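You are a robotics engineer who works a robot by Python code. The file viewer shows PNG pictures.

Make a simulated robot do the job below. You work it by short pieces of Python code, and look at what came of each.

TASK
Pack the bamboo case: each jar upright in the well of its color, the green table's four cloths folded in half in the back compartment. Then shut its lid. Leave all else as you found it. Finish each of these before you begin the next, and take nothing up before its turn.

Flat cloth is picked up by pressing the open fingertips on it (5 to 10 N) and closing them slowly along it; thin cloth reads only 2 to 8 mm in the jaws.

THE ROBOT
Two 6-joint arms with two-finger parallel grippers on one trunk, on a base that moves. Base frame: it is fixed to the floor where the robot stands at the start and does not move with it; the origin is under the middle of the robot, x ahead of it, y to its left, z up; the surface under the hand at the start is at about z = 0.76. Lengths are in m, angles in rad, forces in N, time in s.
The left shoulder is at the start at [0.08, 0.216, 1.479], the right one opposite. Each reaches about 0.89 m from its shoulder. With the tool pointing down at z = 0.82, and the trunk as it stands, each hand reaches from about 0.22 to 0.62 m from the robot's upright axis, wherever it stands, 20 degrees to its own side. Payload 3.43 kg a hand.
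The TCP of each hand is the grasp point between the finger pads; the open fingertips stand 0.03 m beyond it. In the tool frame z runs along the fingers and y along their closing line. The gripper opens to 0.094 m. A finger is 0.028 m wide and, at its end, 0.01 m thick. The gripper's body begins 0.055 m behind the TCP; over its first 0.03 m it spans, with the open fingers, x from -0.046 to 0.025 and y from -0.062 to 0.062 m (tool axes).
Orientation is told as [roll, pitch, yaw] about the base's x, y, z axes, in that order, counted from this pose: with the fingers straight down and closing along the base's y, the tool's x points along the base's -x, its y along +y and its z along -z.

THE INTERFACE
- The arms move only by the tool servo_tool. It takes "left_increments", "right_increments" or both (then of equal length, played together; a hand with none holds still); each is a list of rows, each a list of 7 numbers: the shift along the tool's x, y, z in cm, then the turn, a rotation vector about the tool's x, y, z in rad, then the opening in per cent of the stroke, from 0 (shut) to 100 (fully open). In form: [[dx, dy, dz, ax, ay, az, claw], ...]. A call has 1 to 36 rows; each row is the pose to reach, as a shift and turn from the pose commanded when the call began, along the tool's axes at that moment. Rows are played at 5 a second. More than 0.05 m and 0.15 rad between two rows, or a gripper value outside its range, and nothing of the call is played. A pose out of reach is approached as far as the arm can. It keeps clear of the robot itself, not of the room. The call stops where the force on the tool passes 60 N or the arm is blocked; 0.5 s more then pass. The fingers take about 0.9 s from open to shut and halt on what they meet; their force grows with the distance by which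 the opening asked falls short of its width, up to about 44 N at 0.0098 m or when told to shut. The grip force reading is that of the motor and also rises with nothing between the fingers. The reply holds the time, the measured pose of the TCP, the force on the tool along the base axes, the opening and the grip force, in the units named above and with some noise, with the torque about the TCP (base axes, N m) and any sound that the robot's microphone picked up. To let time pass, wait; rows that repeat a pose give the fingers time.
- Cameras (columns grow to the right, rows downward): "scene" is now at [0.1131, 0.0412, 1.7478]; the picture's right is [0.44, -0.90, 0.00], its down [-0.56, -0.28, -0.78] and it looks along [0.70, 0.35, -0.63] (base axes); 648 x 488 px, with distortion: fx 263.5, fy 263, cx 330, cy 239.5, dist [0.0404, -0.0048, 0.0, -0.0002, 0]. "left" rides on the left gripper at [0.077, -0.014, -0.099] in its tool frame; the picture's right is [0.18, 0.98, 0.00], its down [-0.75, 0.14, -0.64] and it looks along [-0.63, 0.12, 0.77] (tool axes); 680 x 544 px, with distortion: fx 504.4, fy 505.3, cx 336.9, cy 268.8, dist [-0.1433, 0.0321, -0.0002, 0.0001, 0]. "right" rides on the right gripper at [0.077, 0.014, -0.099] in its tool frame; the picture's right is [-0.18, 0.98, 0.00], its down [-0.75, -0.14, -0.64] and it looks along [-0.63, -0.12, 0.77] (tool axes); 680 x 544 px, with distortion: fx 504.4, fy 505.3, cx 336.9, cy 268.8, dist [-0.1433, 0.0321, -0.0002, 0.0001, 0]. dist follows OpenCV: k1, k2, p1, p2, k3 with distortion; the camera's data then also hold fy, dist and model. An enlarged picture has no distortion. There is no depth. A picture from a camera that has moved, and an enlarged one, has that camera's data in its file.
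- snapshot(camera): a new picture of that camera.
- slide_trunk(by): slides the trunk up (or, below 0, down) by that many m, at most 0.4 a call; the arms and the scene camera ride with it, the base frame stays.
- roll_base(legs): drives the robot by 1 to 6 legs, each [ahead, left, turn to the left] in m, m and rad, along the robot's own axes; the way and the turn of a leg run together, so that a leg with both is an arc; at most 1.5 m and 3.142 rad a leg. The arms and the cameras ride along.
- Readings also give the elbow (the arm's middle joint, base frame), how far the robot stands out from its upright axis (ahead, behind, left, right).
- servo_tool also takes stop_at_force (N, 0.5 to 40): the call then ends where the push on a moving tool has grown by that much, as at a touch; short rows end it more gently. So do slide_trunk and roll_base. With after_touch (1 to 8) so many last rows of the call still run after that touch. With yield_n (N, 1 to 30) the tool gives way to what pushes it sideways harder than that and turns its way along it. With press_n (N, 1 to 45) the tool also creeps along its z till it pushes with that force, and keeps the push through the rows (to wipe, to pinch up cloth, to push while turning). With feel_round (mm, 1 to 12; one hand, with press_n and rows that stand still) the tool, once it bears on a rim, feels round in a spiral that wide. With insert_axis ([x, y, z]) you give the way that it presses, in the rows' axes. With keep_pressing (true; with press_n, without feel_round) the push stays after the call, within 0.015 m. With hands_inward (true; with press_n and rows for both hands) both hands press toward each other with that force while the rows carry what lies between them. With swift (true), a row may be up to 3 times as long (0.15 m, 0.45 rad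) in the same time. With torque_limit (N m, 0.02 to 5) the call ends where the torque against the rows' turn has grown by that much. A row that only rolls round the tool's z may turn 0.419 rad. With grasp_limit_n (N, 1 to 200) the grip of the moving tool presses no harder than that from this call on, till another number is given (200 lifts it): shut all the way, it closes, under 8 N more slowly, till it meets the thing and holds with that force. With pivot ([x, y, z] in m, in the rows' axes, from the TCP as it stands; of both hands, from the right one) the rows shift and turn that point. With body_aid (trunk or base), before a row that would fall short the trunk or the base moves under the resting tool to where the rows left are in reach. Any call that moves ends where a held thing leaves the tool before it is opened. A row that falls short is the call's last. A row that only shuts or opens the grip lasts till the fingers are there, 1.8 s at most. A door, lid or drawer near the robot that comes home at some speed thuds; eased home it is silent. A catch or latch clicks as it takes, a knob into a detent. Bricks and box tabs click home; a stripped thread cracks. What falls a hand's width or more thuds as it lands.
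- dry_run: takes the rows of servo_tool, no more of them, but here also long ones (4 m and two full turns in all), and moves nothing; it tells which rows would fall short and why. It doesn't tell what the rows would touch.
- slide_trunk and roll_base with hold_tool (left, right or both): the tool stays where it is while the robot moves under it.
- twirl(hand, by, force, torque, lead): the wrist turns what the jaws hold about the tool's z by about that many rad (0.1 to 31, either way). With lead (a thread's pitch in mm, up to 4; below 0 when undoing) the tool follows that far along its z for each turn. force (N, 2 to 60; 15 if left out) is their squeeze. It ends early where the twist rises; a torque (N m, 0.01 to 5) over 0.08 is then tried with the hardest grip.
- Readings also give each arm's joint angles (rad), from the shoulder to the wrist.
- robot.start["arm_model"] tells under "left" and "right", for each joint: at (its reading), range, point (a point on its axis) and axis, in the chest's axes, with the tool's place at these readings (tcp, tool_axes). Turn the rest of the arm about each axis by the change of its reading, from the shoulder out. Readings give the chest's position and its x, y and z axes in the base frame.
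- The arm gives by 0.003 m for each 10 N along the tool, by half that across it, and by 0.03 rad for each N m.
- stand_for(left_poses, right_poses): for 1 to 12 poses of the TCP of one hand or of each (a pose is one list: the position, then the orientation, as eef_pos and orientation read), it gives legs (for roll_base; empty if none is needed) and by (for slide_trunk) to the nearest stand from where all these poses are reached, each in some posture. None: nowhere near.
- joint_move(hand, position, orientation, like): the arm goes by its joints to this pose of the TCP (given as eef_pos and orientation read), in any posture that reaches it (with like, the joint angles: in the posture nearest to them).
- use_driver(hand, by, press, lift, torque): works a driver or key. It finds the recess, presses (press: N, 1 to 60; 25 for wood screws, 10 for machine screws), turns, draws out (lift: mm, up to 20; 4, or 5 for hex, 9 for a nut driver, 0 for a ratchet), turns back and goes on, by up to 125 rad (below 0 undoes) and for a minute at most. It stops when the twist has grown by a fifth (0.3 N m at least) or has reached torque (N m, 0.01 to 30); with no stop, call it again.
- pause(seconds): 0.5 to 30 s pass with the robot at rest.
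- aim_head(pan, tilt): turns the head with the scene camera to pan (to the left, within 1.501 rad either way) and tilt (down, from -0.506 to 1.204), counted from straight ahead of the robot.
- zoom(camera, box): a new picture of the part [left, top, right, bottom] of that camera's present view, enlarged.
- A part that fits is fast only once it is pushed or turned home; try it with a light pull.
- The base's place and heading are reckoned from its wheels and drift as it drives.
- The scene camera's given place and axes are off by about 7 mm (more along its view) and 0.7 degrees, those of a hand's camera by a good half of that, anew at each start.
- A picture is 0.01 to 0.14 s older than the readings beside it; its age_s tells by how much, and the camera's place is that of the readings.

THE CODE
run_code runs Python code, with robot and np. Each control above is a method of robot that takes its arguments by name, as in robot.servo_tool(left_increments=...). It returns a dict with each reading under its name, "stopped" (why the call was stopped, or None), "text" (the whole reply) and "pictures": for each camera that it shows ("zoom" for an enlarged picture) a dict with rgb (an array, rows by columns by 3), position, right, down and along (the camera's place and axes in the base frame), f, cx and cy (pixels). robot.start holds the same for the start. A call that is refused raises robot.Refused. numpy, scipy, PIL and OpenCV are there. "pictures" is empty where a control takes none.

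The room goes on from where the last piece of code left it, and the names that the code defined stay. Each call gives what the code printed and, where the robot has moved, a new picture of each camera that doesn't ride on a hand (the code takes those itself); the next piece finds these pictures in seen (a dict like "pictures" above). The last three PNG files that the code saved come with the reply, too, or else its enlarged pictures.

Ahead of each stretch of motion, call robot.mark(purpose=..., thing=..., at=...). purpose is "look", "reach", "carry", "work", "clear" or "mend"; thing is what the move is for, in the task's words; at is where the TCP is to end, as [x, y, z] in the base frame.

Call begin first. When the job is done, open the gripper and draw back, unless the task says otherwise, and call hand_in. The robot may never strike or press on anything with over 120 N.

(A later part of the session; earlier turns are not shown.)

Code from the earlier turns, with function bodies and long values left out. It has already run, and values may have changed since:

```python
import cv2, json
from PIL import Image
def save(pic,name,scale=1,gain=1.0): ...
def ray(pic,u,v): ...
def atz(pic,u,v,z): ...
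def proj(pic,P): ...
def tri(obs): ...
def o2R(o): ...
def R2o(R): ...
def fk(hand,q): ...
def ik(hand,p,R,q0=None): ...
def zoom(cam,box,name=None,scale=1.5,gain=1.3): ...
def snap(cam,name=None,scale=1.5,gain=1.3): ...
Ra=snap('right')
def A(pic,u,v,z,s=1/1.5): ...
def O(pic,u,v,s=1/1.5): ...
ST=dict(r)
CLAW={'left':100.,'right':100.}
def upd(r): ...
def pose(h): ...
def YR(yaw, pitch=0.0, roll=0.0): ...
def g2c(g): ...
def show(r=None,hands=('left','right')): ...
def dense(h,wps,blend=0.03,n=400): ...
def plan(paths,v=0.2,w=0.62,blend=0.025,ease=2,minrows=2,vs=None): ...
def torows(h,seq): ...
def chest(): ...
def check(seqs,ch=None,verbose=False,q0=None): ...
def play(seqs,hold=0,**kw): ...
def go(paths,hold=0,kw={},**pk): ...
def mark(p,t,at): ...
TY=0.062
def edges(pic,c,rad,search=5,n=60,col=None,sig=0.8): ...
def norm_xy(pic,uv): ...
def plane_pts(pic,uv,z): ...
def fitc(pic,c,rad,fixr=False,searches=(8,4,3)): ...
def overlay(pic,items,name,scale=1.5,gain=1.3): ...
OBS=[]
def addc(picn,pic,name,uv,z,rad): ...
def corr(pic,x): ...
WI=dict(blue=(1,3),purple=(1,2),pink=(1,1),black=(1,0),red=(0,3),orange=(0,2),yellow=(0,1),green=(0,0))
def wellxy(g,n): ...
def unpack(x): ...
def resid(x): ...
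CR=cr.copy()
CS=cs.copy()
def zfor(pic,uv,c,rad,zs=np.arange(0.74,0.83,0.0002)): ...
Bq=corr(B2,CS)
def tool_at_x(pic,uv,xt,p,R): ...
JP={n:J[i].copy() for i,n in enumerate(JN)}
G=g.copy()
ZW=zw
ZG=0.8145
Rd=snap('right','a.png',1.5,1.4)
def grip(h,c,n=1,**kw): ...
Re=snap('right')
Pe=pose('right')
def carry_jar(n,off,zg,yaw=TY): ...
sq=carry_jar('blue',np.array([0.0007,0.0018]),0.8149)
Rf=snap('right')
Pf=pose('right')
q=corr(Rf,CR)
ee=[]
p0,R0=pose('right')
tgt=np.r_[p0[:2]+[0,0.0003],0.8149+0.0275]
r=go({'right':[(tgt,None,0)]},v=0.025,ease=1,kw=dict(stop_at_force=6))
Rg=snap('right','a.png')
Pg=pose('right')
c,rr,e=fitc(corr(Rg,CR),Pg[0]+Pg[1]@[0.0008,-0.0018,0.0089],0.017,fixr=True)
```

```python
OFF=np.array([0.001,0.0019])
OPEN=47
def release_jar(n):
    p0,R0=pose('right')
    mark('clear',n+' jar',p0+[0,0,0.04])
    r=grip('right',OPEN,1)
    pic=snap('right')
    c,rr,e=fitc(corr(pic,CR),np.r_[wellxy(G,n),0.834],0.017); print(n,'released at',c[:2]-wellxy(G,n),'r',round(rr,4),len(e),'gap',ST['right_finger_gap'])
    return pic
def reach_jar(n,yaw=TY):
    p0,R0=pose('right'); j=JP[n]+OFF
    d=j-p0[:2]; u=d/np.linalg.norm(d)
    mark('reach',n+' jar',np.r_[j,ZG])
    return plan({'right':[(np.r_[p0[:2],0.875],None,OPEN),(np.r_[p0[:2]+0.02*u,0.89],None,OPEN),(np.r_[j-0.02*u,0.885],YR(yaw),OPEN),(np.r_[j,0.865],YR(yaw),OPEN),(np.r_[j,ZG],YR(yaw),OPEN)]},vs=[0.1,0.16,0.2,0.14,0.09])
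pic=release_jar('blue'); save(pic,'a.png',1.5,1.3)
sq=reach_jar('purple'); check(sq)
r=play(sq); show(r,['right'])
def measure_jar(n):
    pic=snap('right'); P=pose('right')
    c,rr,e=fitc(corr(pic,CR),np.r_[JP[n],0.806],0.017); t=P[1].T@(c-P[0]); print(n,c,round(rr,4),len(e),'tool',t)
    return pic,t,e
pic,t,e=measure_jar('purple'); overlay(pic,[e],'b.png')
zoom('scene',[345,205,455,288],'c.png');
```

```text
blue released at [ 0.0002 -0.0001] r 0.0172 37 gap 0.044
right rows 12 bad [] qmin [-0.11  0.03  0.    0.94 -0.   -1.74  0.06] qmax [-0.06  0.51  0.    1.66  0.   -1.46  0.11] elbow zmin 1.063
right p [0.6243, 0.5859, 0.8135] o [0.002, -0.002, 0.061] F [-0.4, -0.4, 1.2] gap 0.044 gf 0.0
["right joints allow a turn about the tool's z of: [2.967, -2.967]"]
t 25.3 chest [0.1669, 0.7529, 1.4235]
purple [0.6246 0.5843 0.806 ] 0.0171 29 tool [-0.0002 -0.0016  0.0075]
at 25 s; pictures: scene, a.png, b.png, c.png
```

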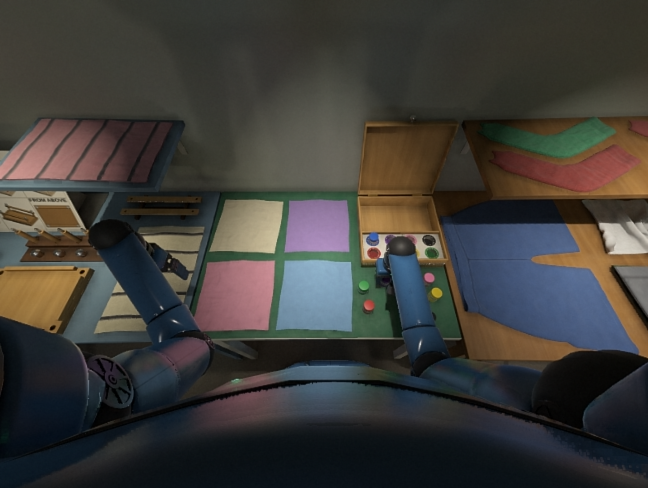

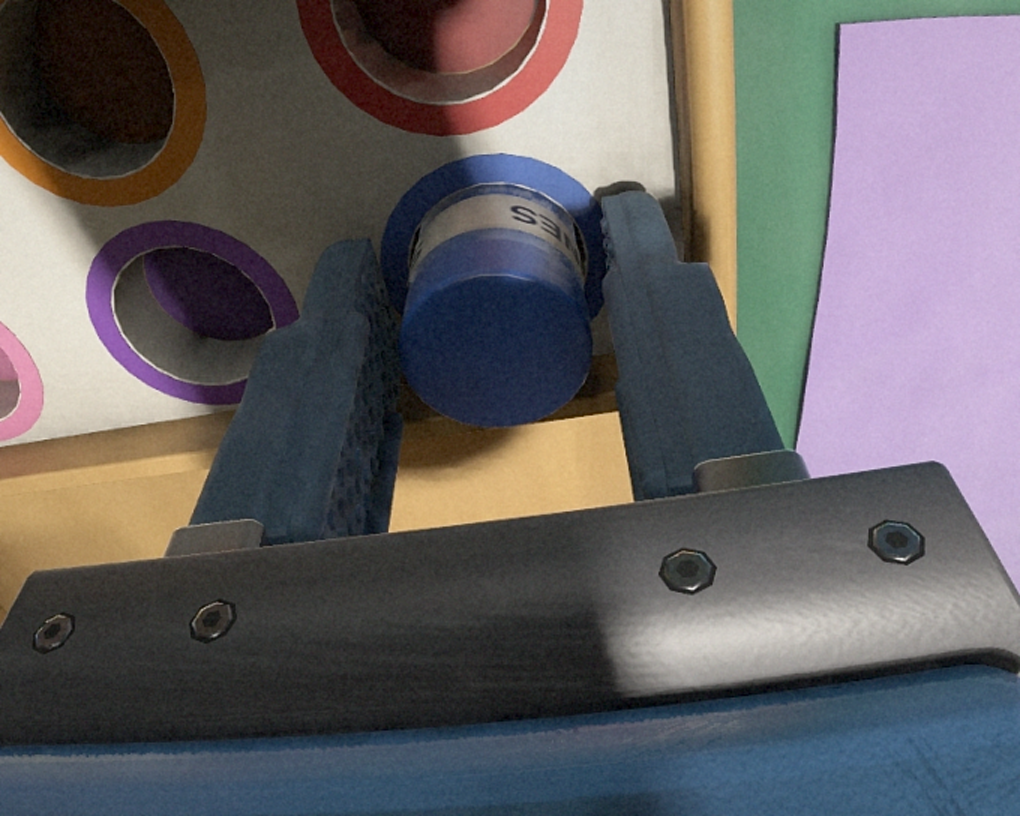

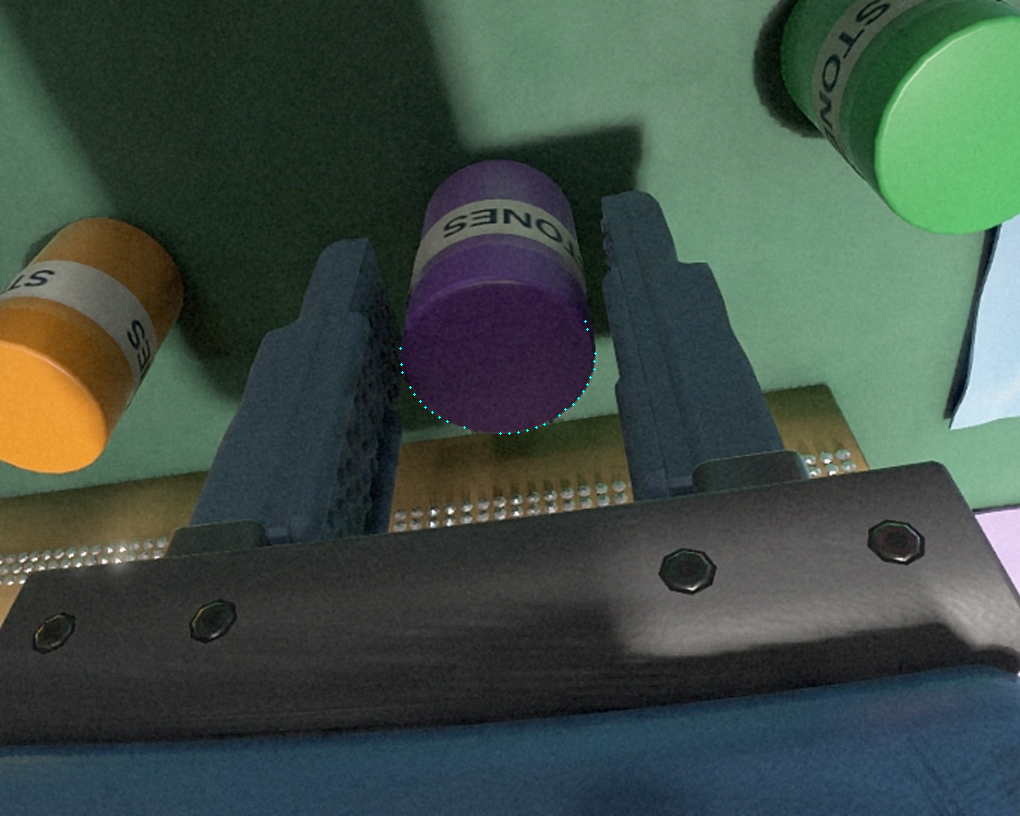

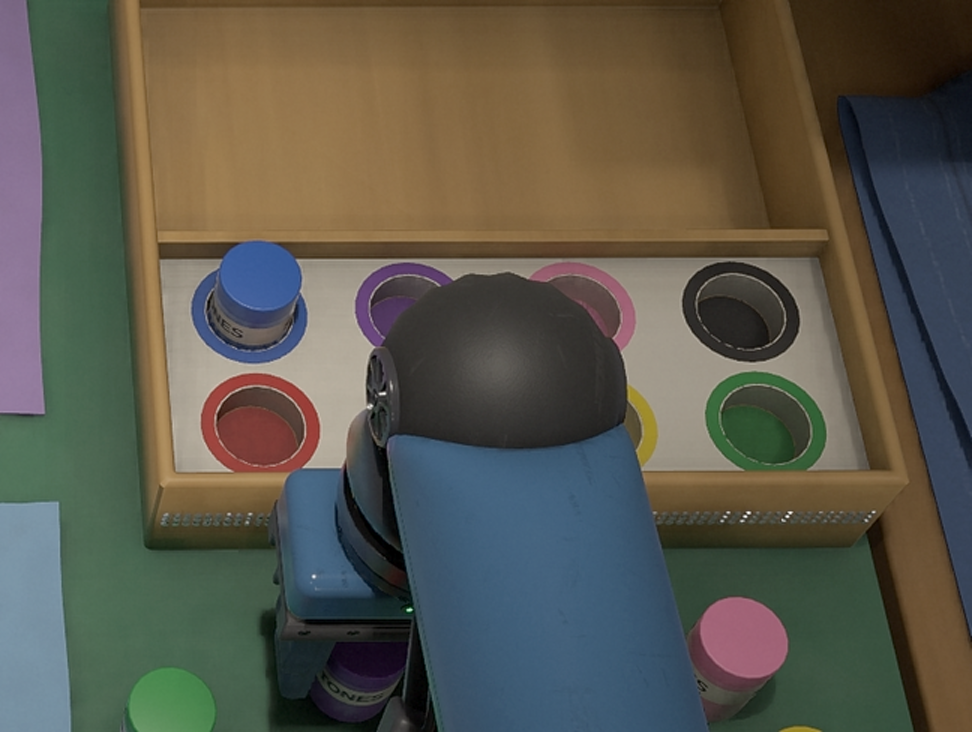

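```python
DONE=['blue']
def place_jar(n,t,yaw=TY):
    r=grip('right',0,1,grasp_limit_n=15)
    assert 0.031<ST['right_finger_gap']<0.035, ST['right_finger_gap']
    zg=ST['right_eef_pos'][2]
    tt=np.array([t[0],-0.0019,zg-0.806])
    off=-(YR(yaw)@tt)[:2]+[0.0004,0]
    sq=carry_jar(n,off,zg,yaw)
    d=robot.dry_run(right_increments=torows('right',sq['right']))['text']; assert 'short' not in d,d
    r=play(sq); assert not r['stopped'],r['text']
    pic=snap('right'); P=pose('right'); q=corr(pic,CR); ee=[]; ds=[]
    for m in WI:
        if m in DONE: continue
        if np.linalg.norm(wellxy(G,m)-wellxy(G,n))>0.1: continue
        try:
            c,rr,e=fitc(q,np.r_[wellxy(G,m)+[0.0005,0],ZW],0.0247,searches=(5,3))
            if len(e)>=25 and abs(rr-0.0247)<0.0004 and np.linalg.norm(c[:2]-wellxy(G,m))<0.004: ds.append(c[:2]-wellxy(G,m)); ee.append(e)
        except Exception as ex: pass
    assert ds
    dw=np.median(ds,0)
    jb=P[0]+P[1]@(tt+[0,0,0.05])
    err=wellxy(G,n)+dw-jb[:2]
    print(n,'well shift',dw,len(ds),'err',err,'F',ST['right_contact_force'])
    overlay(pic,ee,'a.png')
    assert np.linalg.norm(err)<0.003
    xy=P[0][:2]+err
    r=go({'right':[(np.r_[xy,P[0][2]-0.005],None,0),(np.r_[xy,zg+0.0277],None,0)]},v=0.03,ease=1,kw=dict(stop_at_force=6)); show(r,['right'])
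    assert ST['right_eef_pos'][2]<zg+0.0305
    pic=release_jar(n); DONE.append(n); save(pic,'b.png',1.2,1.3)
def next_jar(n,yaw=TY):
    sq=reach_jar(n,yaw)
    d=robot.dry_run(right_increments=torows('right',sq['right']))['text']; assert 'short' not in d,d
    r=play(sq); show(r,['right']); assert not r['stopped']
    pic,t,e=measure_jar(n); overlay(pic,[e],'c.png',1.2); return t
c,rr,e=fitc(corr(pic,CR),np.r_[JP['orange'],0.806],0.017); print('orange',c,rr,len(e),JP['orange'])
place_jar('purple',t)
t=next_jar('orange')
```

```text
orange [0.6245 0.4895 0.806 ] 0.017174162323280423 33 [0.6237 0.4902]
purple well shift [ 0.0009 -0.0001] 4 err [ 0.001  -0.0008] F [0.6, -0.2, 0.4]
right p [0.7763, 0.5598, 0.8423] o [0.002, 0.0, 0.061] F [0.8, 2.0, -0.6] gap 0.0329 gf 12.6
["right joints allow a turn about the tool's z of: [2.967, -2.967]"]
t 30.8 chest [0.1671, 0.7529, 1.4235]
purple released at [0.0001 0.    ] r 0.0173 37 gap 0.044
right p [0.6255, 0.4912, 0.8152] o [0.002, 0.004, 0.072] F [0.3, 1.7, 0.9] gap 0.044 gf 0.1
["right joints allow a turn about the tool's z of: [3.142, -2.793]"]
t 34.1 chest [0.1668, 0.7529, 1.4235]
orange [0.6242 0.4901 0.806 ] 0.0171 48 tool [ 0.0013 -0.001   0.0092]
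at 34 s; pictures: scene, a.png, b.png, c.png
```

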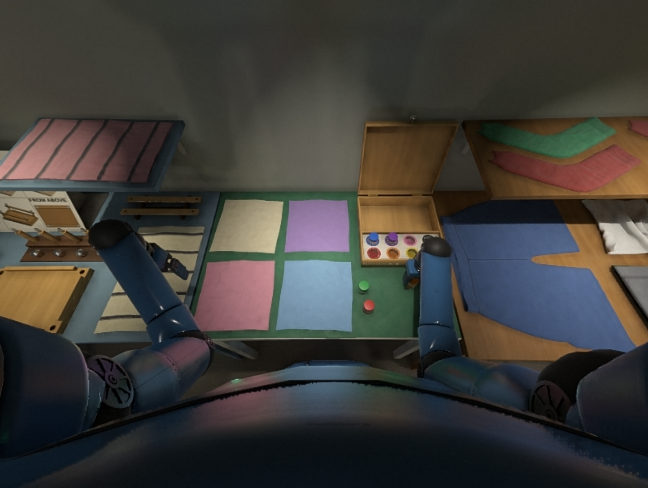

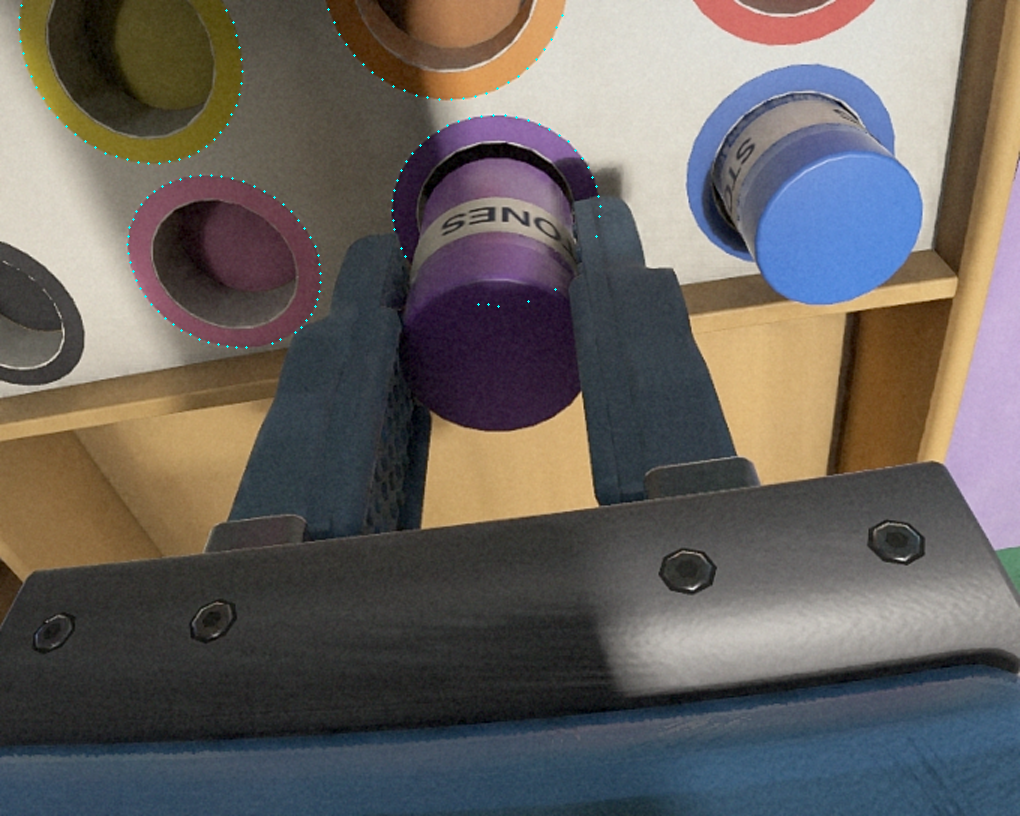

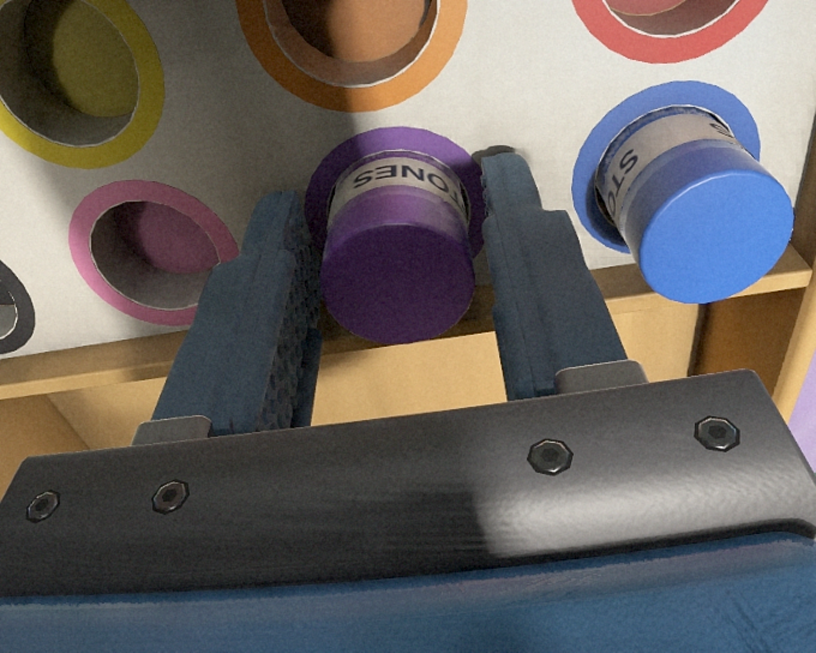

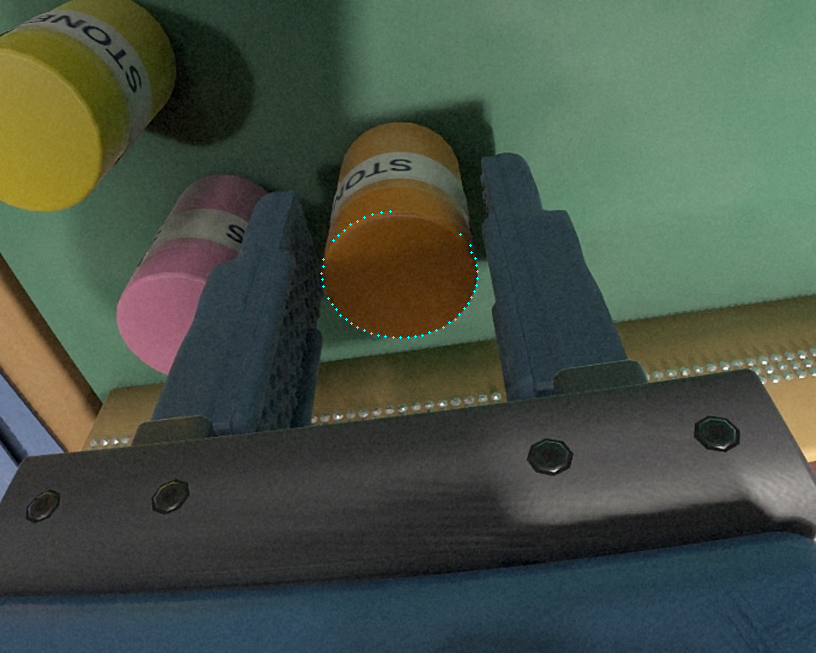

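```python
place_jar('orange',t)
t=next_jar('pink')
assert abs(t[0])<0.003 and abs(t[1]+0.0019)<0.002
place_jar('pink',t)
t=next_jar('black')
zoom('scene',[345,205,455,288],'a.png');
```

```text
orange well shift [ 0.0006 -0.0002] 4 err [-0.0003  0.    ] F [0.4, 1.0, 1.3]
right p [0.723, 0.5564, 0.8431] o [0.0, 0.002, 0.061] F [-1.5, 1.5, -0.5] gap 0.0329 gf 13.2
["right joints allow a turn about the tool's z of: [2.967, -2.967]"]
t 39.8 chest [0.1669, 0.7529, 1.4235]
orange released at [ 0.0004 -0.    ] r 0.0172 44 gap 0.044
right p [0.6339, 0.4381, 0.8148] o [0.0, 0.002, 0.063] F [0.8, 2.6, 1.0] gap 0.044 gf 0.1
["right joints allow a turn about the tool's z of: [3.316, -2.618]"]
t 43.1 chest [0.1669, 0.7528, 1.4235]
pink [0.6336 0.4374 0.806 ] 0.0172 51 tool [ 0.0004 -0.0007  0.0088]
pink well shift [ 0.0009 -0.0001] 4 err [ 0.0005 -0.0013] F [0.8, -1.7, -0.6]
right p [0.7804, 0.4894, 0.8432] o [0.0, -0.004, 0.063] F [0.4, 0.9, 0.3] gap 0.0329 gf 13.5
["right joints allow a turn about the tool's z of: [3.142, -2.793]"]
t 48.9 chest [0.1669, 0.7528, 1.4235]
pink released at [ 0.0006 -0.0004] r 0.0167 33 gap 0.044
right p [0.5001, 0.4519, 0.8151] o [0.0, 0.0, 0.063] F [-1.9, 2.0, 1.4] gap 0.044 gf 0.1
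["right joints allow a turn about the tool's z of: [3.316, -2.443]"]
t 53.1 chest [0.1668, 0.7529, 1.4235]
black [0.4994 0.4508 0.806 ] 0.0171 49 tool [ 0.0008 -0.0011  0.0091]
at 53 s; pictures: scene, b.png, c.png, a.png
```

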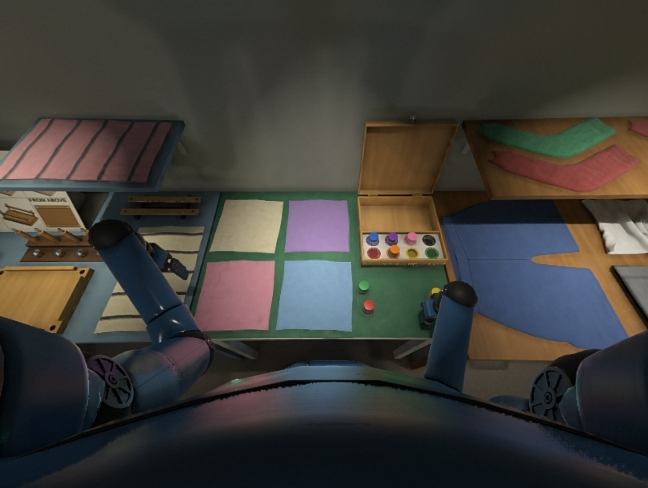

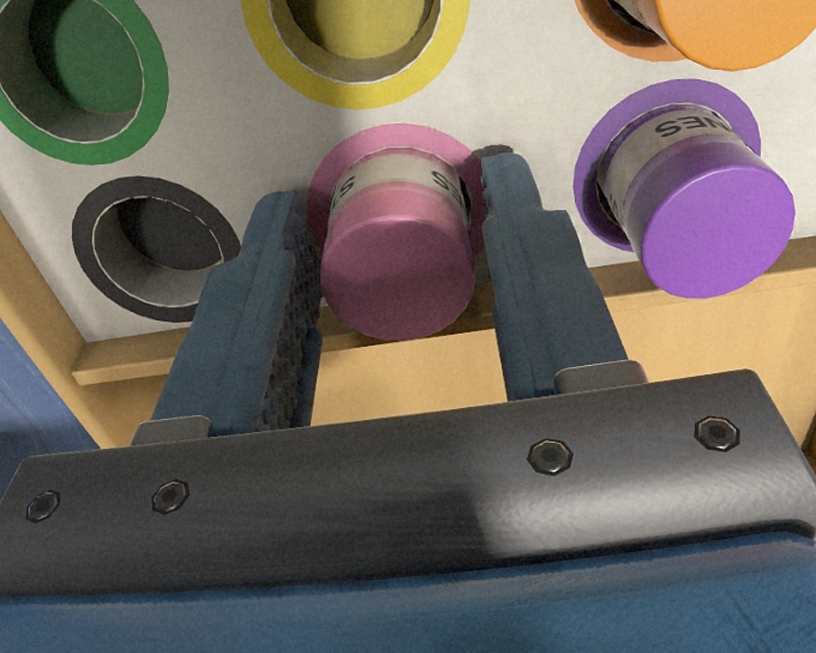

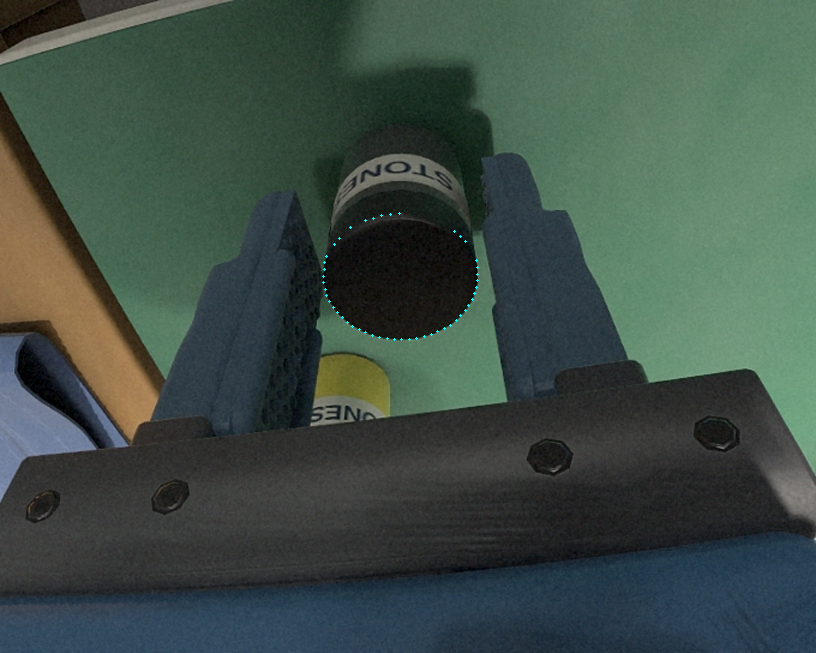

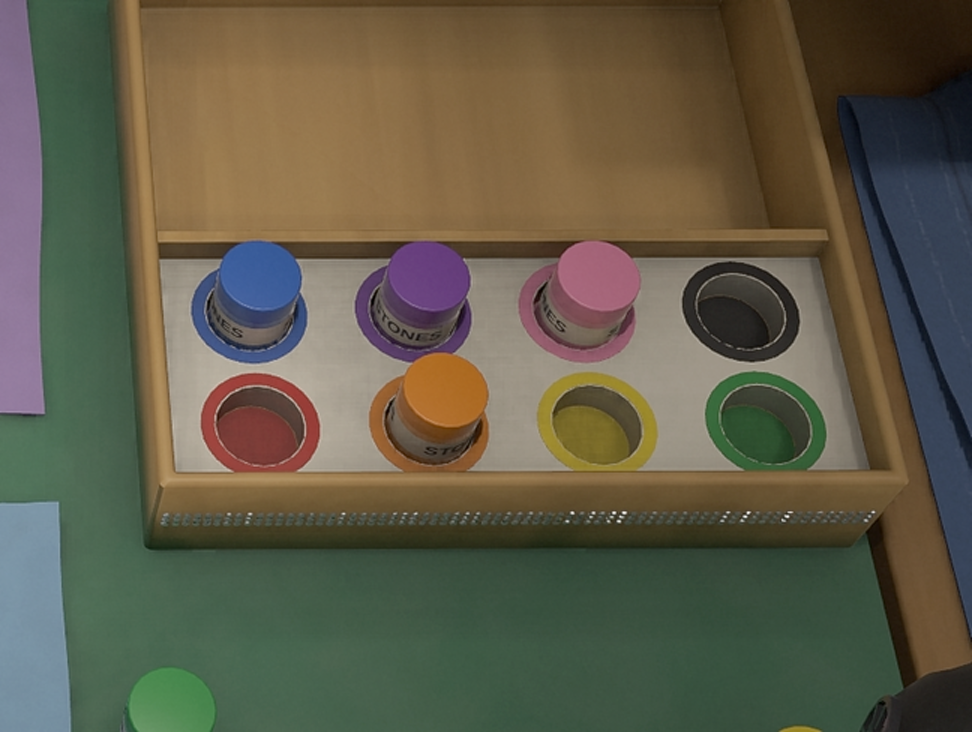

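```python
place_jar('black',t)
t=next_jar('yellow')
assert abs(t[0])<0.003 and abs(t[1]+0.0019)<0.002
place_jar('yellow',t)
t=next_jar('green')
zoom('scene',[345,205,455,288],'a.png');
```

```text
black well shift [0.0011 0.0001] 2 err [ 0.001  -0.0004] F [0.2, 1.6, -0.5]
right p [0.7853, 0.4196, 0.8431] o [0.0, -0.002, 0.065] F [0.8, 0.8, -0.6] gap 0.0329 gf 13.1
["right joints allow a turn about the tool's z of: [3.316, -2.618]"]
t 59.7 chest [0.167, 0.7528, 1.4235]
black released at [ 0.0013 -0.0006] r 0.0168 30 gap 0.044
right p [0.5812, 0.4222, 0.8147] o [0.0, -0.002, 0.065] F [0.2, 2.2, 1.7] gap 0.044 gf 0.1
["right joints allow a turn about the tool's z of: [3.316, -2.443]"]
t 63.3 chest [0.1668, 0.7528, 1.4235]
yellow [0.5806 0.4199 0.806 ] 0.0171 55 tool [ 0.0008 -0.0023  0.0087]
yellow well shift [0.0007 0.    ] 2 err [0.0001 0.0004] F [-0.1, 0.9, 0.6]
right p [0.7271, 0.4864, 0.8427] o [-0.002, 0.002, 0.054] F [0.3, -0.9, 1.4] gap 0.0329 gf 13.0
["right joints allow a turn about the tool's z of: [3.142, -2.793]"]
t 68.8 chest [0.1667, 0.7529, 1.4235]
yellow released at [ 0.0014 -0.0003] r 0.0171 49 gap 0.044
right p [0.5905, 0.6637, 0.8157] o [0.005, 0.0, 0.063] F [0.2, 1.7, 0.6] gap 0.044 gf 0.1
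["right joints allow a turn about the tool's z of: [2.618, -3.142]"]
t 72.7 chest [0.1668, 0.7528, 1.4235]
green [0.5911 0.6625 0.806 ] 0.0166 36 tool [-0.0006 -0.0013  0.0097]
at 73 s; pictures: scene, b.png, c.png, a.png
```

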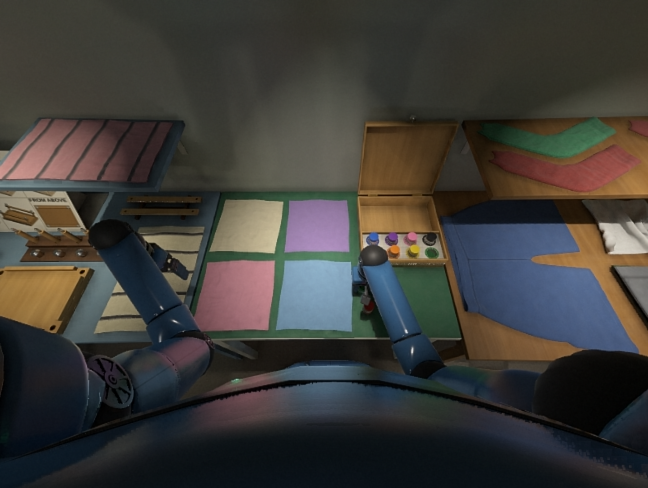

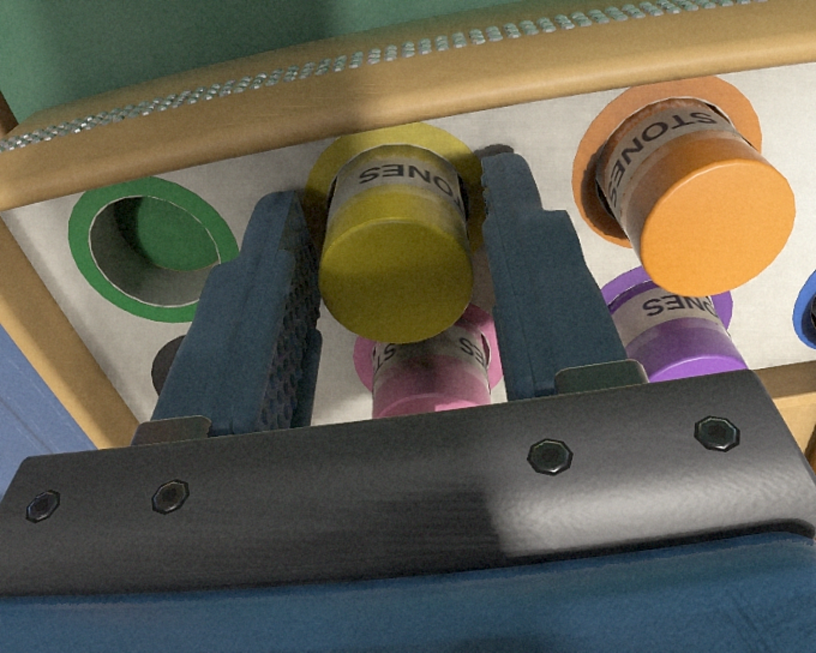

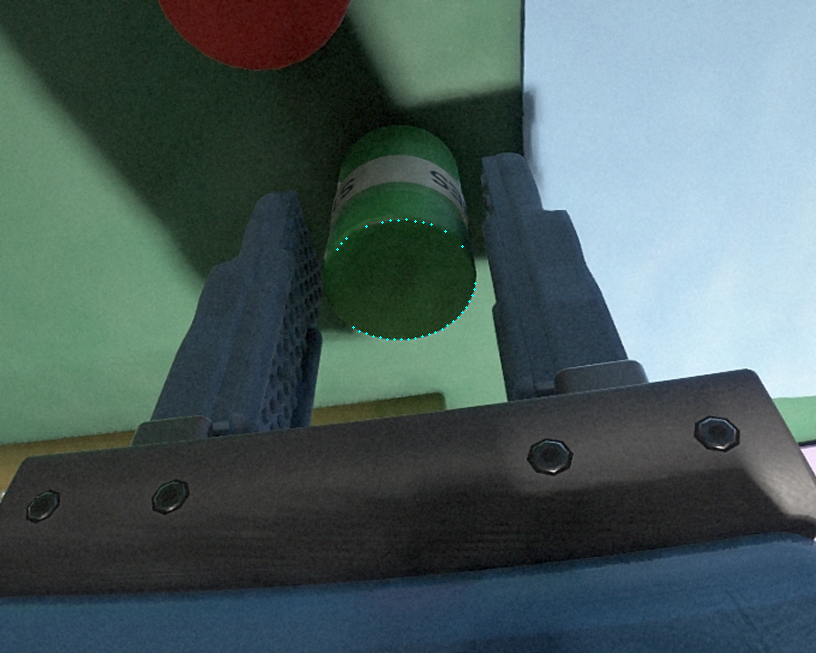

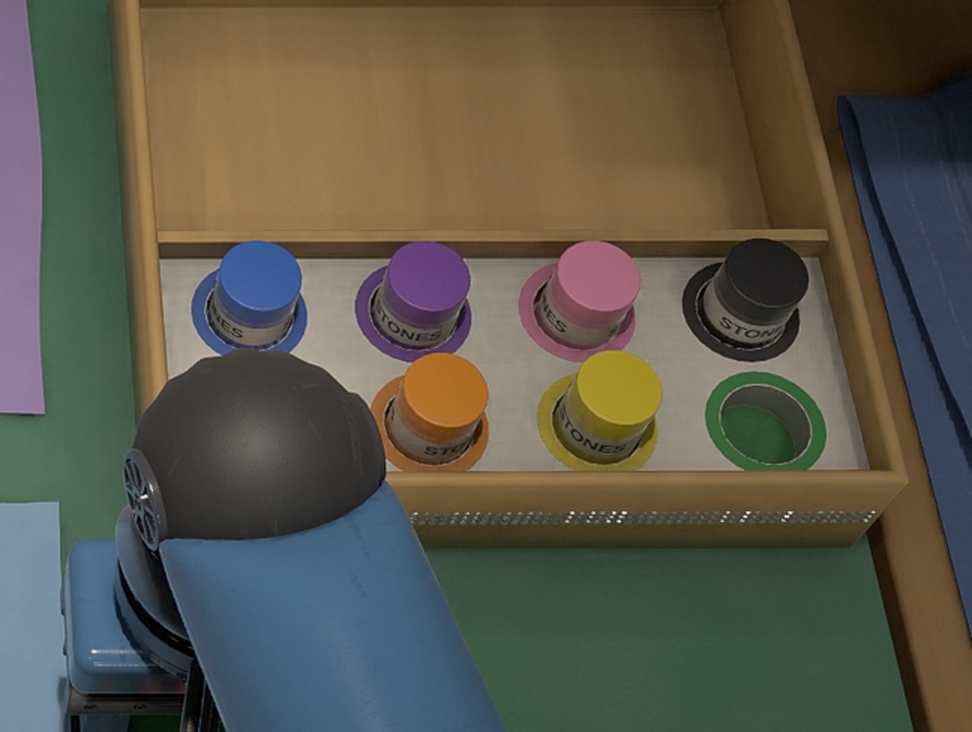

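```python
t=np.array([0.0,-0.0013,0.0097])
place_jar('green',t)
t=next_jar('red')
assert abs(t[0])<0.003 and abs(t[1]+0.0019)<0.002
C0=zoom('scene',[185,185,385,335])
place_jar('red',t)
zoom('scene',[345,205,455,288],'c.png');
```

```text
green well shift [ 0.0011 -0.0001] 1 err [-0.0006 -0.    ] F [0.1, -0.1, 0.1]
right p [0.7304, 0.4165, 0.8436] o [0.0, -0.004, 0.063] F [-1.1, 2.3, 0.8] gap 0.0329 gf 13.4
["right joints allow a turn about the tool's z of: [3.316, -2.618]"]
t 78.9 chest [0.167, 0.7528, 1.4235]
green released at [ 0.0018 -0.0001] r 0.0171 37 gap 0.044
right p [0.5242, 0.6482, 0.815] o [-0.003, 0.002, 0.063] F [0.2, -0.8, -0.6] gap 0.044 gf 0.0
["right joints allow a turn about the tool's z of: [2.618, -3.316]"]
t 82.9 chest [0.1668, 0.7529, 1.4235]
red [0.5238 0.6458 0.806 ] 0.0172 49 tool [ 0.0005 -0.0024  0.009 ]
red well shift [0.0003 0.0001] 1 err [-0.0004  0.0005] F [0.2, 1.3, -0.5]
right p [0.7171, 0.6272, 0.8428] o [0.005, 0.004, 0.063] F [-1.3, -0.3, 0.6] gap 0.0329 gf 12.7
["right joints allow a turn about the tool's z of: [2.793, -3.142]"]
t 89.3 chest [0.1668, 0.7529, 1.4235]
red released at [0.001  0.0011] r 0.0167 38 gap 0.044
at 90 s; pictures: scene, a.png, b.png, c.png
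```

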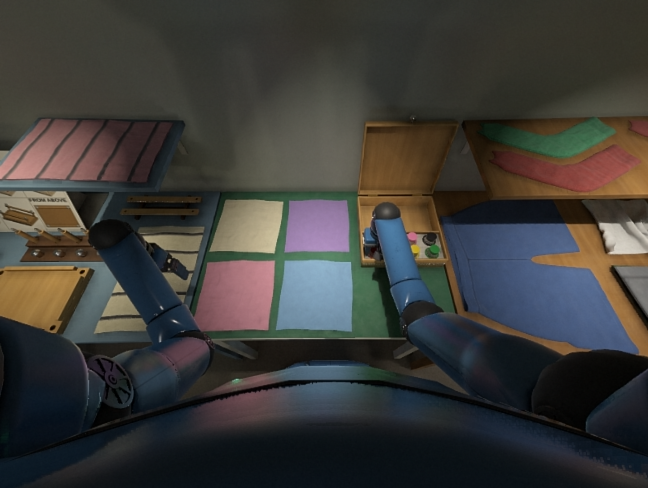

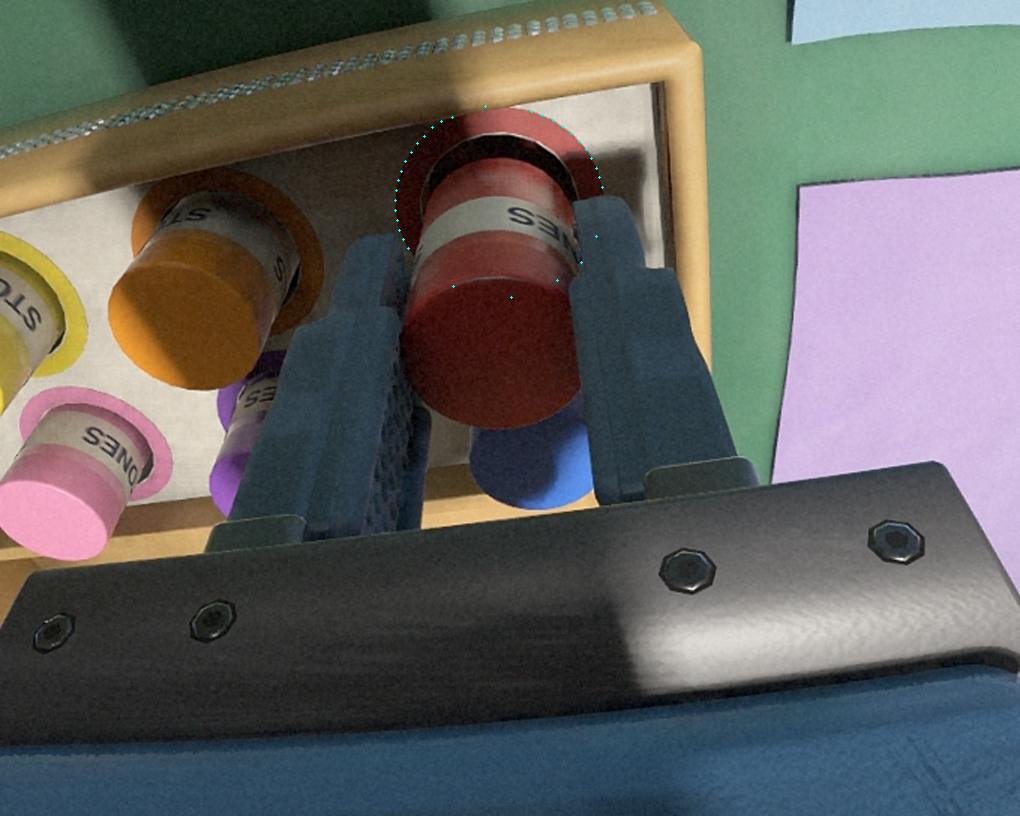

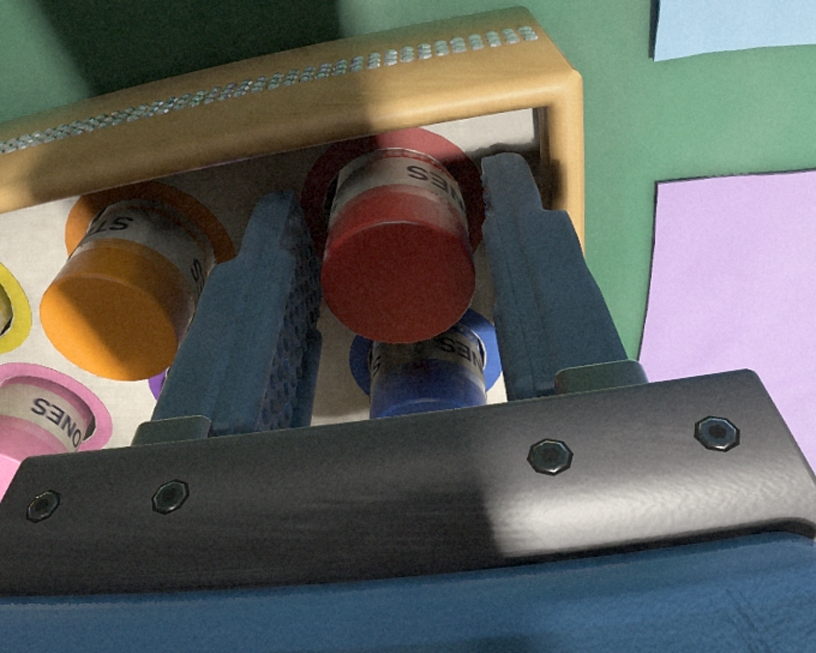

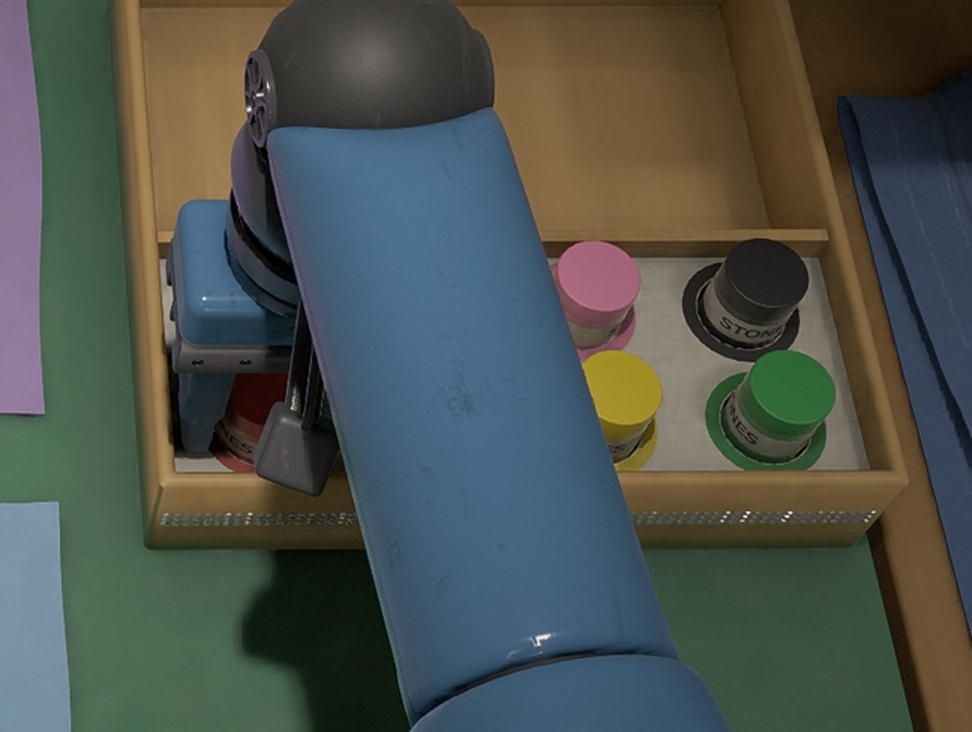

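```python
CY=0.0623; EX=np.array([np.cos(CY),np.sin(CY),0]); EY=np.array([-np.sin(CY),np.cos(CY),0]); EZ=np.array([0,0,1.])
CO=np.array([0.6791,0.6669,0])-0.153*EY
def cf(P): P=np.array(P)-CO; return np.array([P@EX,P@EY,P[2]])
def wf(a,b,z): return CO+a*EX+b*EY+z*EZ
for n,uv,z in [('BL in top',(133,66),0.817),('BR in top',(755,66),0.817),('BL out top',(119,56),0.82),('BR out top',(768,55),0.82),('FL in',(175,604),.817),('FR in',(892,602),.817),('FR out',(908,613),.82),('div back L',(158,363),0.812),('div back R',(826,362),.812),('div front L',(158,375),.812)]:
    print(n,cf(A(Bq,*uv,z)))
for z in [0.762,0.765,0.77,0.78]:
    print(z,cf(A(Bq,141,139,z)),cf(A(Bq,720,137,z)))
Aq=corr(Ra,CR)
print('div',tri([O(Aq,222,22),O(Bq,158,375)]),tri([O(Aq,224,31),O(Bq,158,363)]))
print('wells',[cf(np.r_[wellxy(G,n),ZW]) for n in ['blue','black','red']])
Cq=corr(C0,CS); save(C0,'a.png',1.5,1.3)
def cloth_outline(pic,seed,tol=14,z=0.758):
    lab=cv2.cvtColor(cv2.GaussianBlur(pic['rgb'],(3,3),0),cv2.COLOR_RGB2LAB).astype(float)
    return lab
def ortho(pic,x0,x1,y0,y1,z,res=0.001):
    xs=np.arange(x1,x0,-res); ys=np.arange(y1,y0,-res)
    X,Y=np.meshgrid(xs,ys,indexing='ij'); uv=proj(pic,np.c_[X.ravel(),Y.ravel(),np.full(X.size,z)]).reshape(*X.shape,2).astype(np.float32)
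    return cv2.remap(pic['rgb'],uv[...,0],uv[...,1],cv2.INTER_CUBIC)
im=ortho(Cq,0.38,1.03,0.65,1.30,0.758,0.001)
Image.fromarray((255*(im/255.)**(1/1.3)).astype(np.uint8)).save('b.png')
rgb=im.astype(float); gm=(rgb[...,1]>rgb[...,0]*1.25)&(rgb[...,1]>rgb[...,2]*1.12)
m=cv2.morphologyEx((~gm).astype(np.uint8),cv2.MORPH_OPEN,np.ones((9,9),np.uint8))
nl,lb=cv2.connectedComponents(m)
CL={}
for n,(x,y) in dict(blue=(0.56,0.83),purple=(0.85,0.84),pink=(0.55,1.1),cream=(0.83,1.12)).items():
    k=lb[int((1.03-x)*1000),int((1.30-y)*1000)]; ii,jj=np.where(lb==k)
    P=np.c_[1.03-ii*0.001,1.30-jj*0.001]; c=P.mean(0)
    zc=(P[:,0]-c[0])+1j*(P[:,1]-c[1]); ang=np.angle(-(zc**4).sum())/4
    CL[n]=(c,ang); print(n,c,round(ang,3),len(P)*1e-6)
```

```text
BL in top [0.2819 0.1475 0.817 ]
BR in top [ 0.2809 -0.1402  0.817 ]
BL out top [0.2853 0.1541 0.82  ]
BR out top [ 0.2849 -0.146   0.82  ]
FL in [0.0066 0.1472 0.817 ]
FR in [ 0.0063 -0.1423  0.817 ]
FR out [-0.     -0.1462  0.82  ]
div back L [0.1237 0.1458 0.812 ]
div back R [ 0.1232 -0.1419  0.812 ]
div front L [0.1177 0.1462 0.812 ]
0.762 [0.2815 0.1382 0.762 ] [ 0.2818 -0.1417  0.762 ]
0.765 [0.2793 0.1387 0.765 ] [ 0.2795 -0.1403  0.765 ]
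0.77 [0.2755 0.1394 0.77  ] [ 0.2757 -0.138   0.77  ]
0.78 [0.2679 0.1409 0.78  ] [ 0.2681 -0.1334  0.78  ]
div (array([0.7956, 0.6679, 0.8139]), [np.float64(0.00033535314263871484), np.float64(0.00033535314263853086)]) (array([0.8004, 0.6682, 0.8157]), [np.float64(0.0003804994822398995), np.float64(0.00038049948223969925)])
wells [array([0.089 , 0.1084, 0.8019]), array([ 0.089 , -0.1018,  0.8019]), array([0.0351, 0.1084, 0.8019])]
blue [0.57   0.8251] 0.022 0.063541
purple [0.8589 0.8429] 0.056 0.063516
pink [0.5626 1.108 ] 0.658 0.12203
cream [0.842  1.1222] 0.007 0.06333
at 90 s; pictures: a.png, b.png
```

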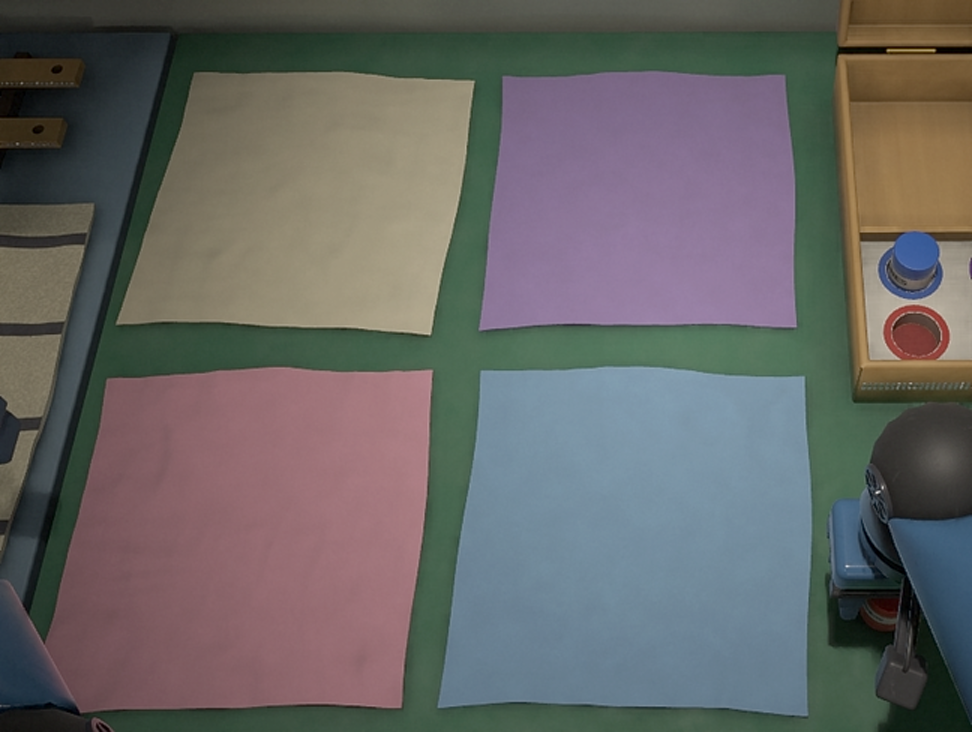

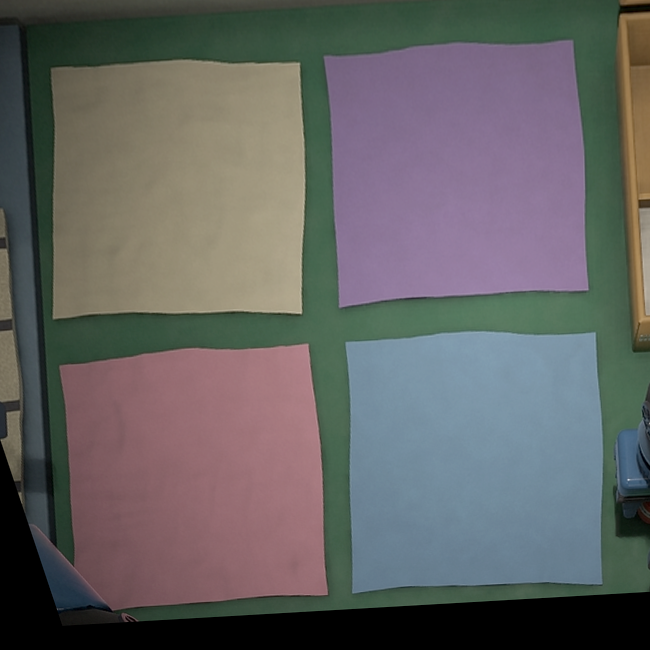

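```python
print(ST['stands out'],ST['robot x, y, heading'])
D1=zoom('scene',[200,300,460,420],'a.png',1.5,2.0)
print(D1['rgb'].shape)
D2=zoom('scene',[440,100,560,220],'b.png',1.5,1.5)
La=snap('left','c.png',1.5,1.3)
```

```text
[0.59, 0.39, 0.55, 0.35] [0.1668, 0.7525, 0.06]
(488, 648, 3)
at 90 s; pictures: a.png, b.png, c.png
```

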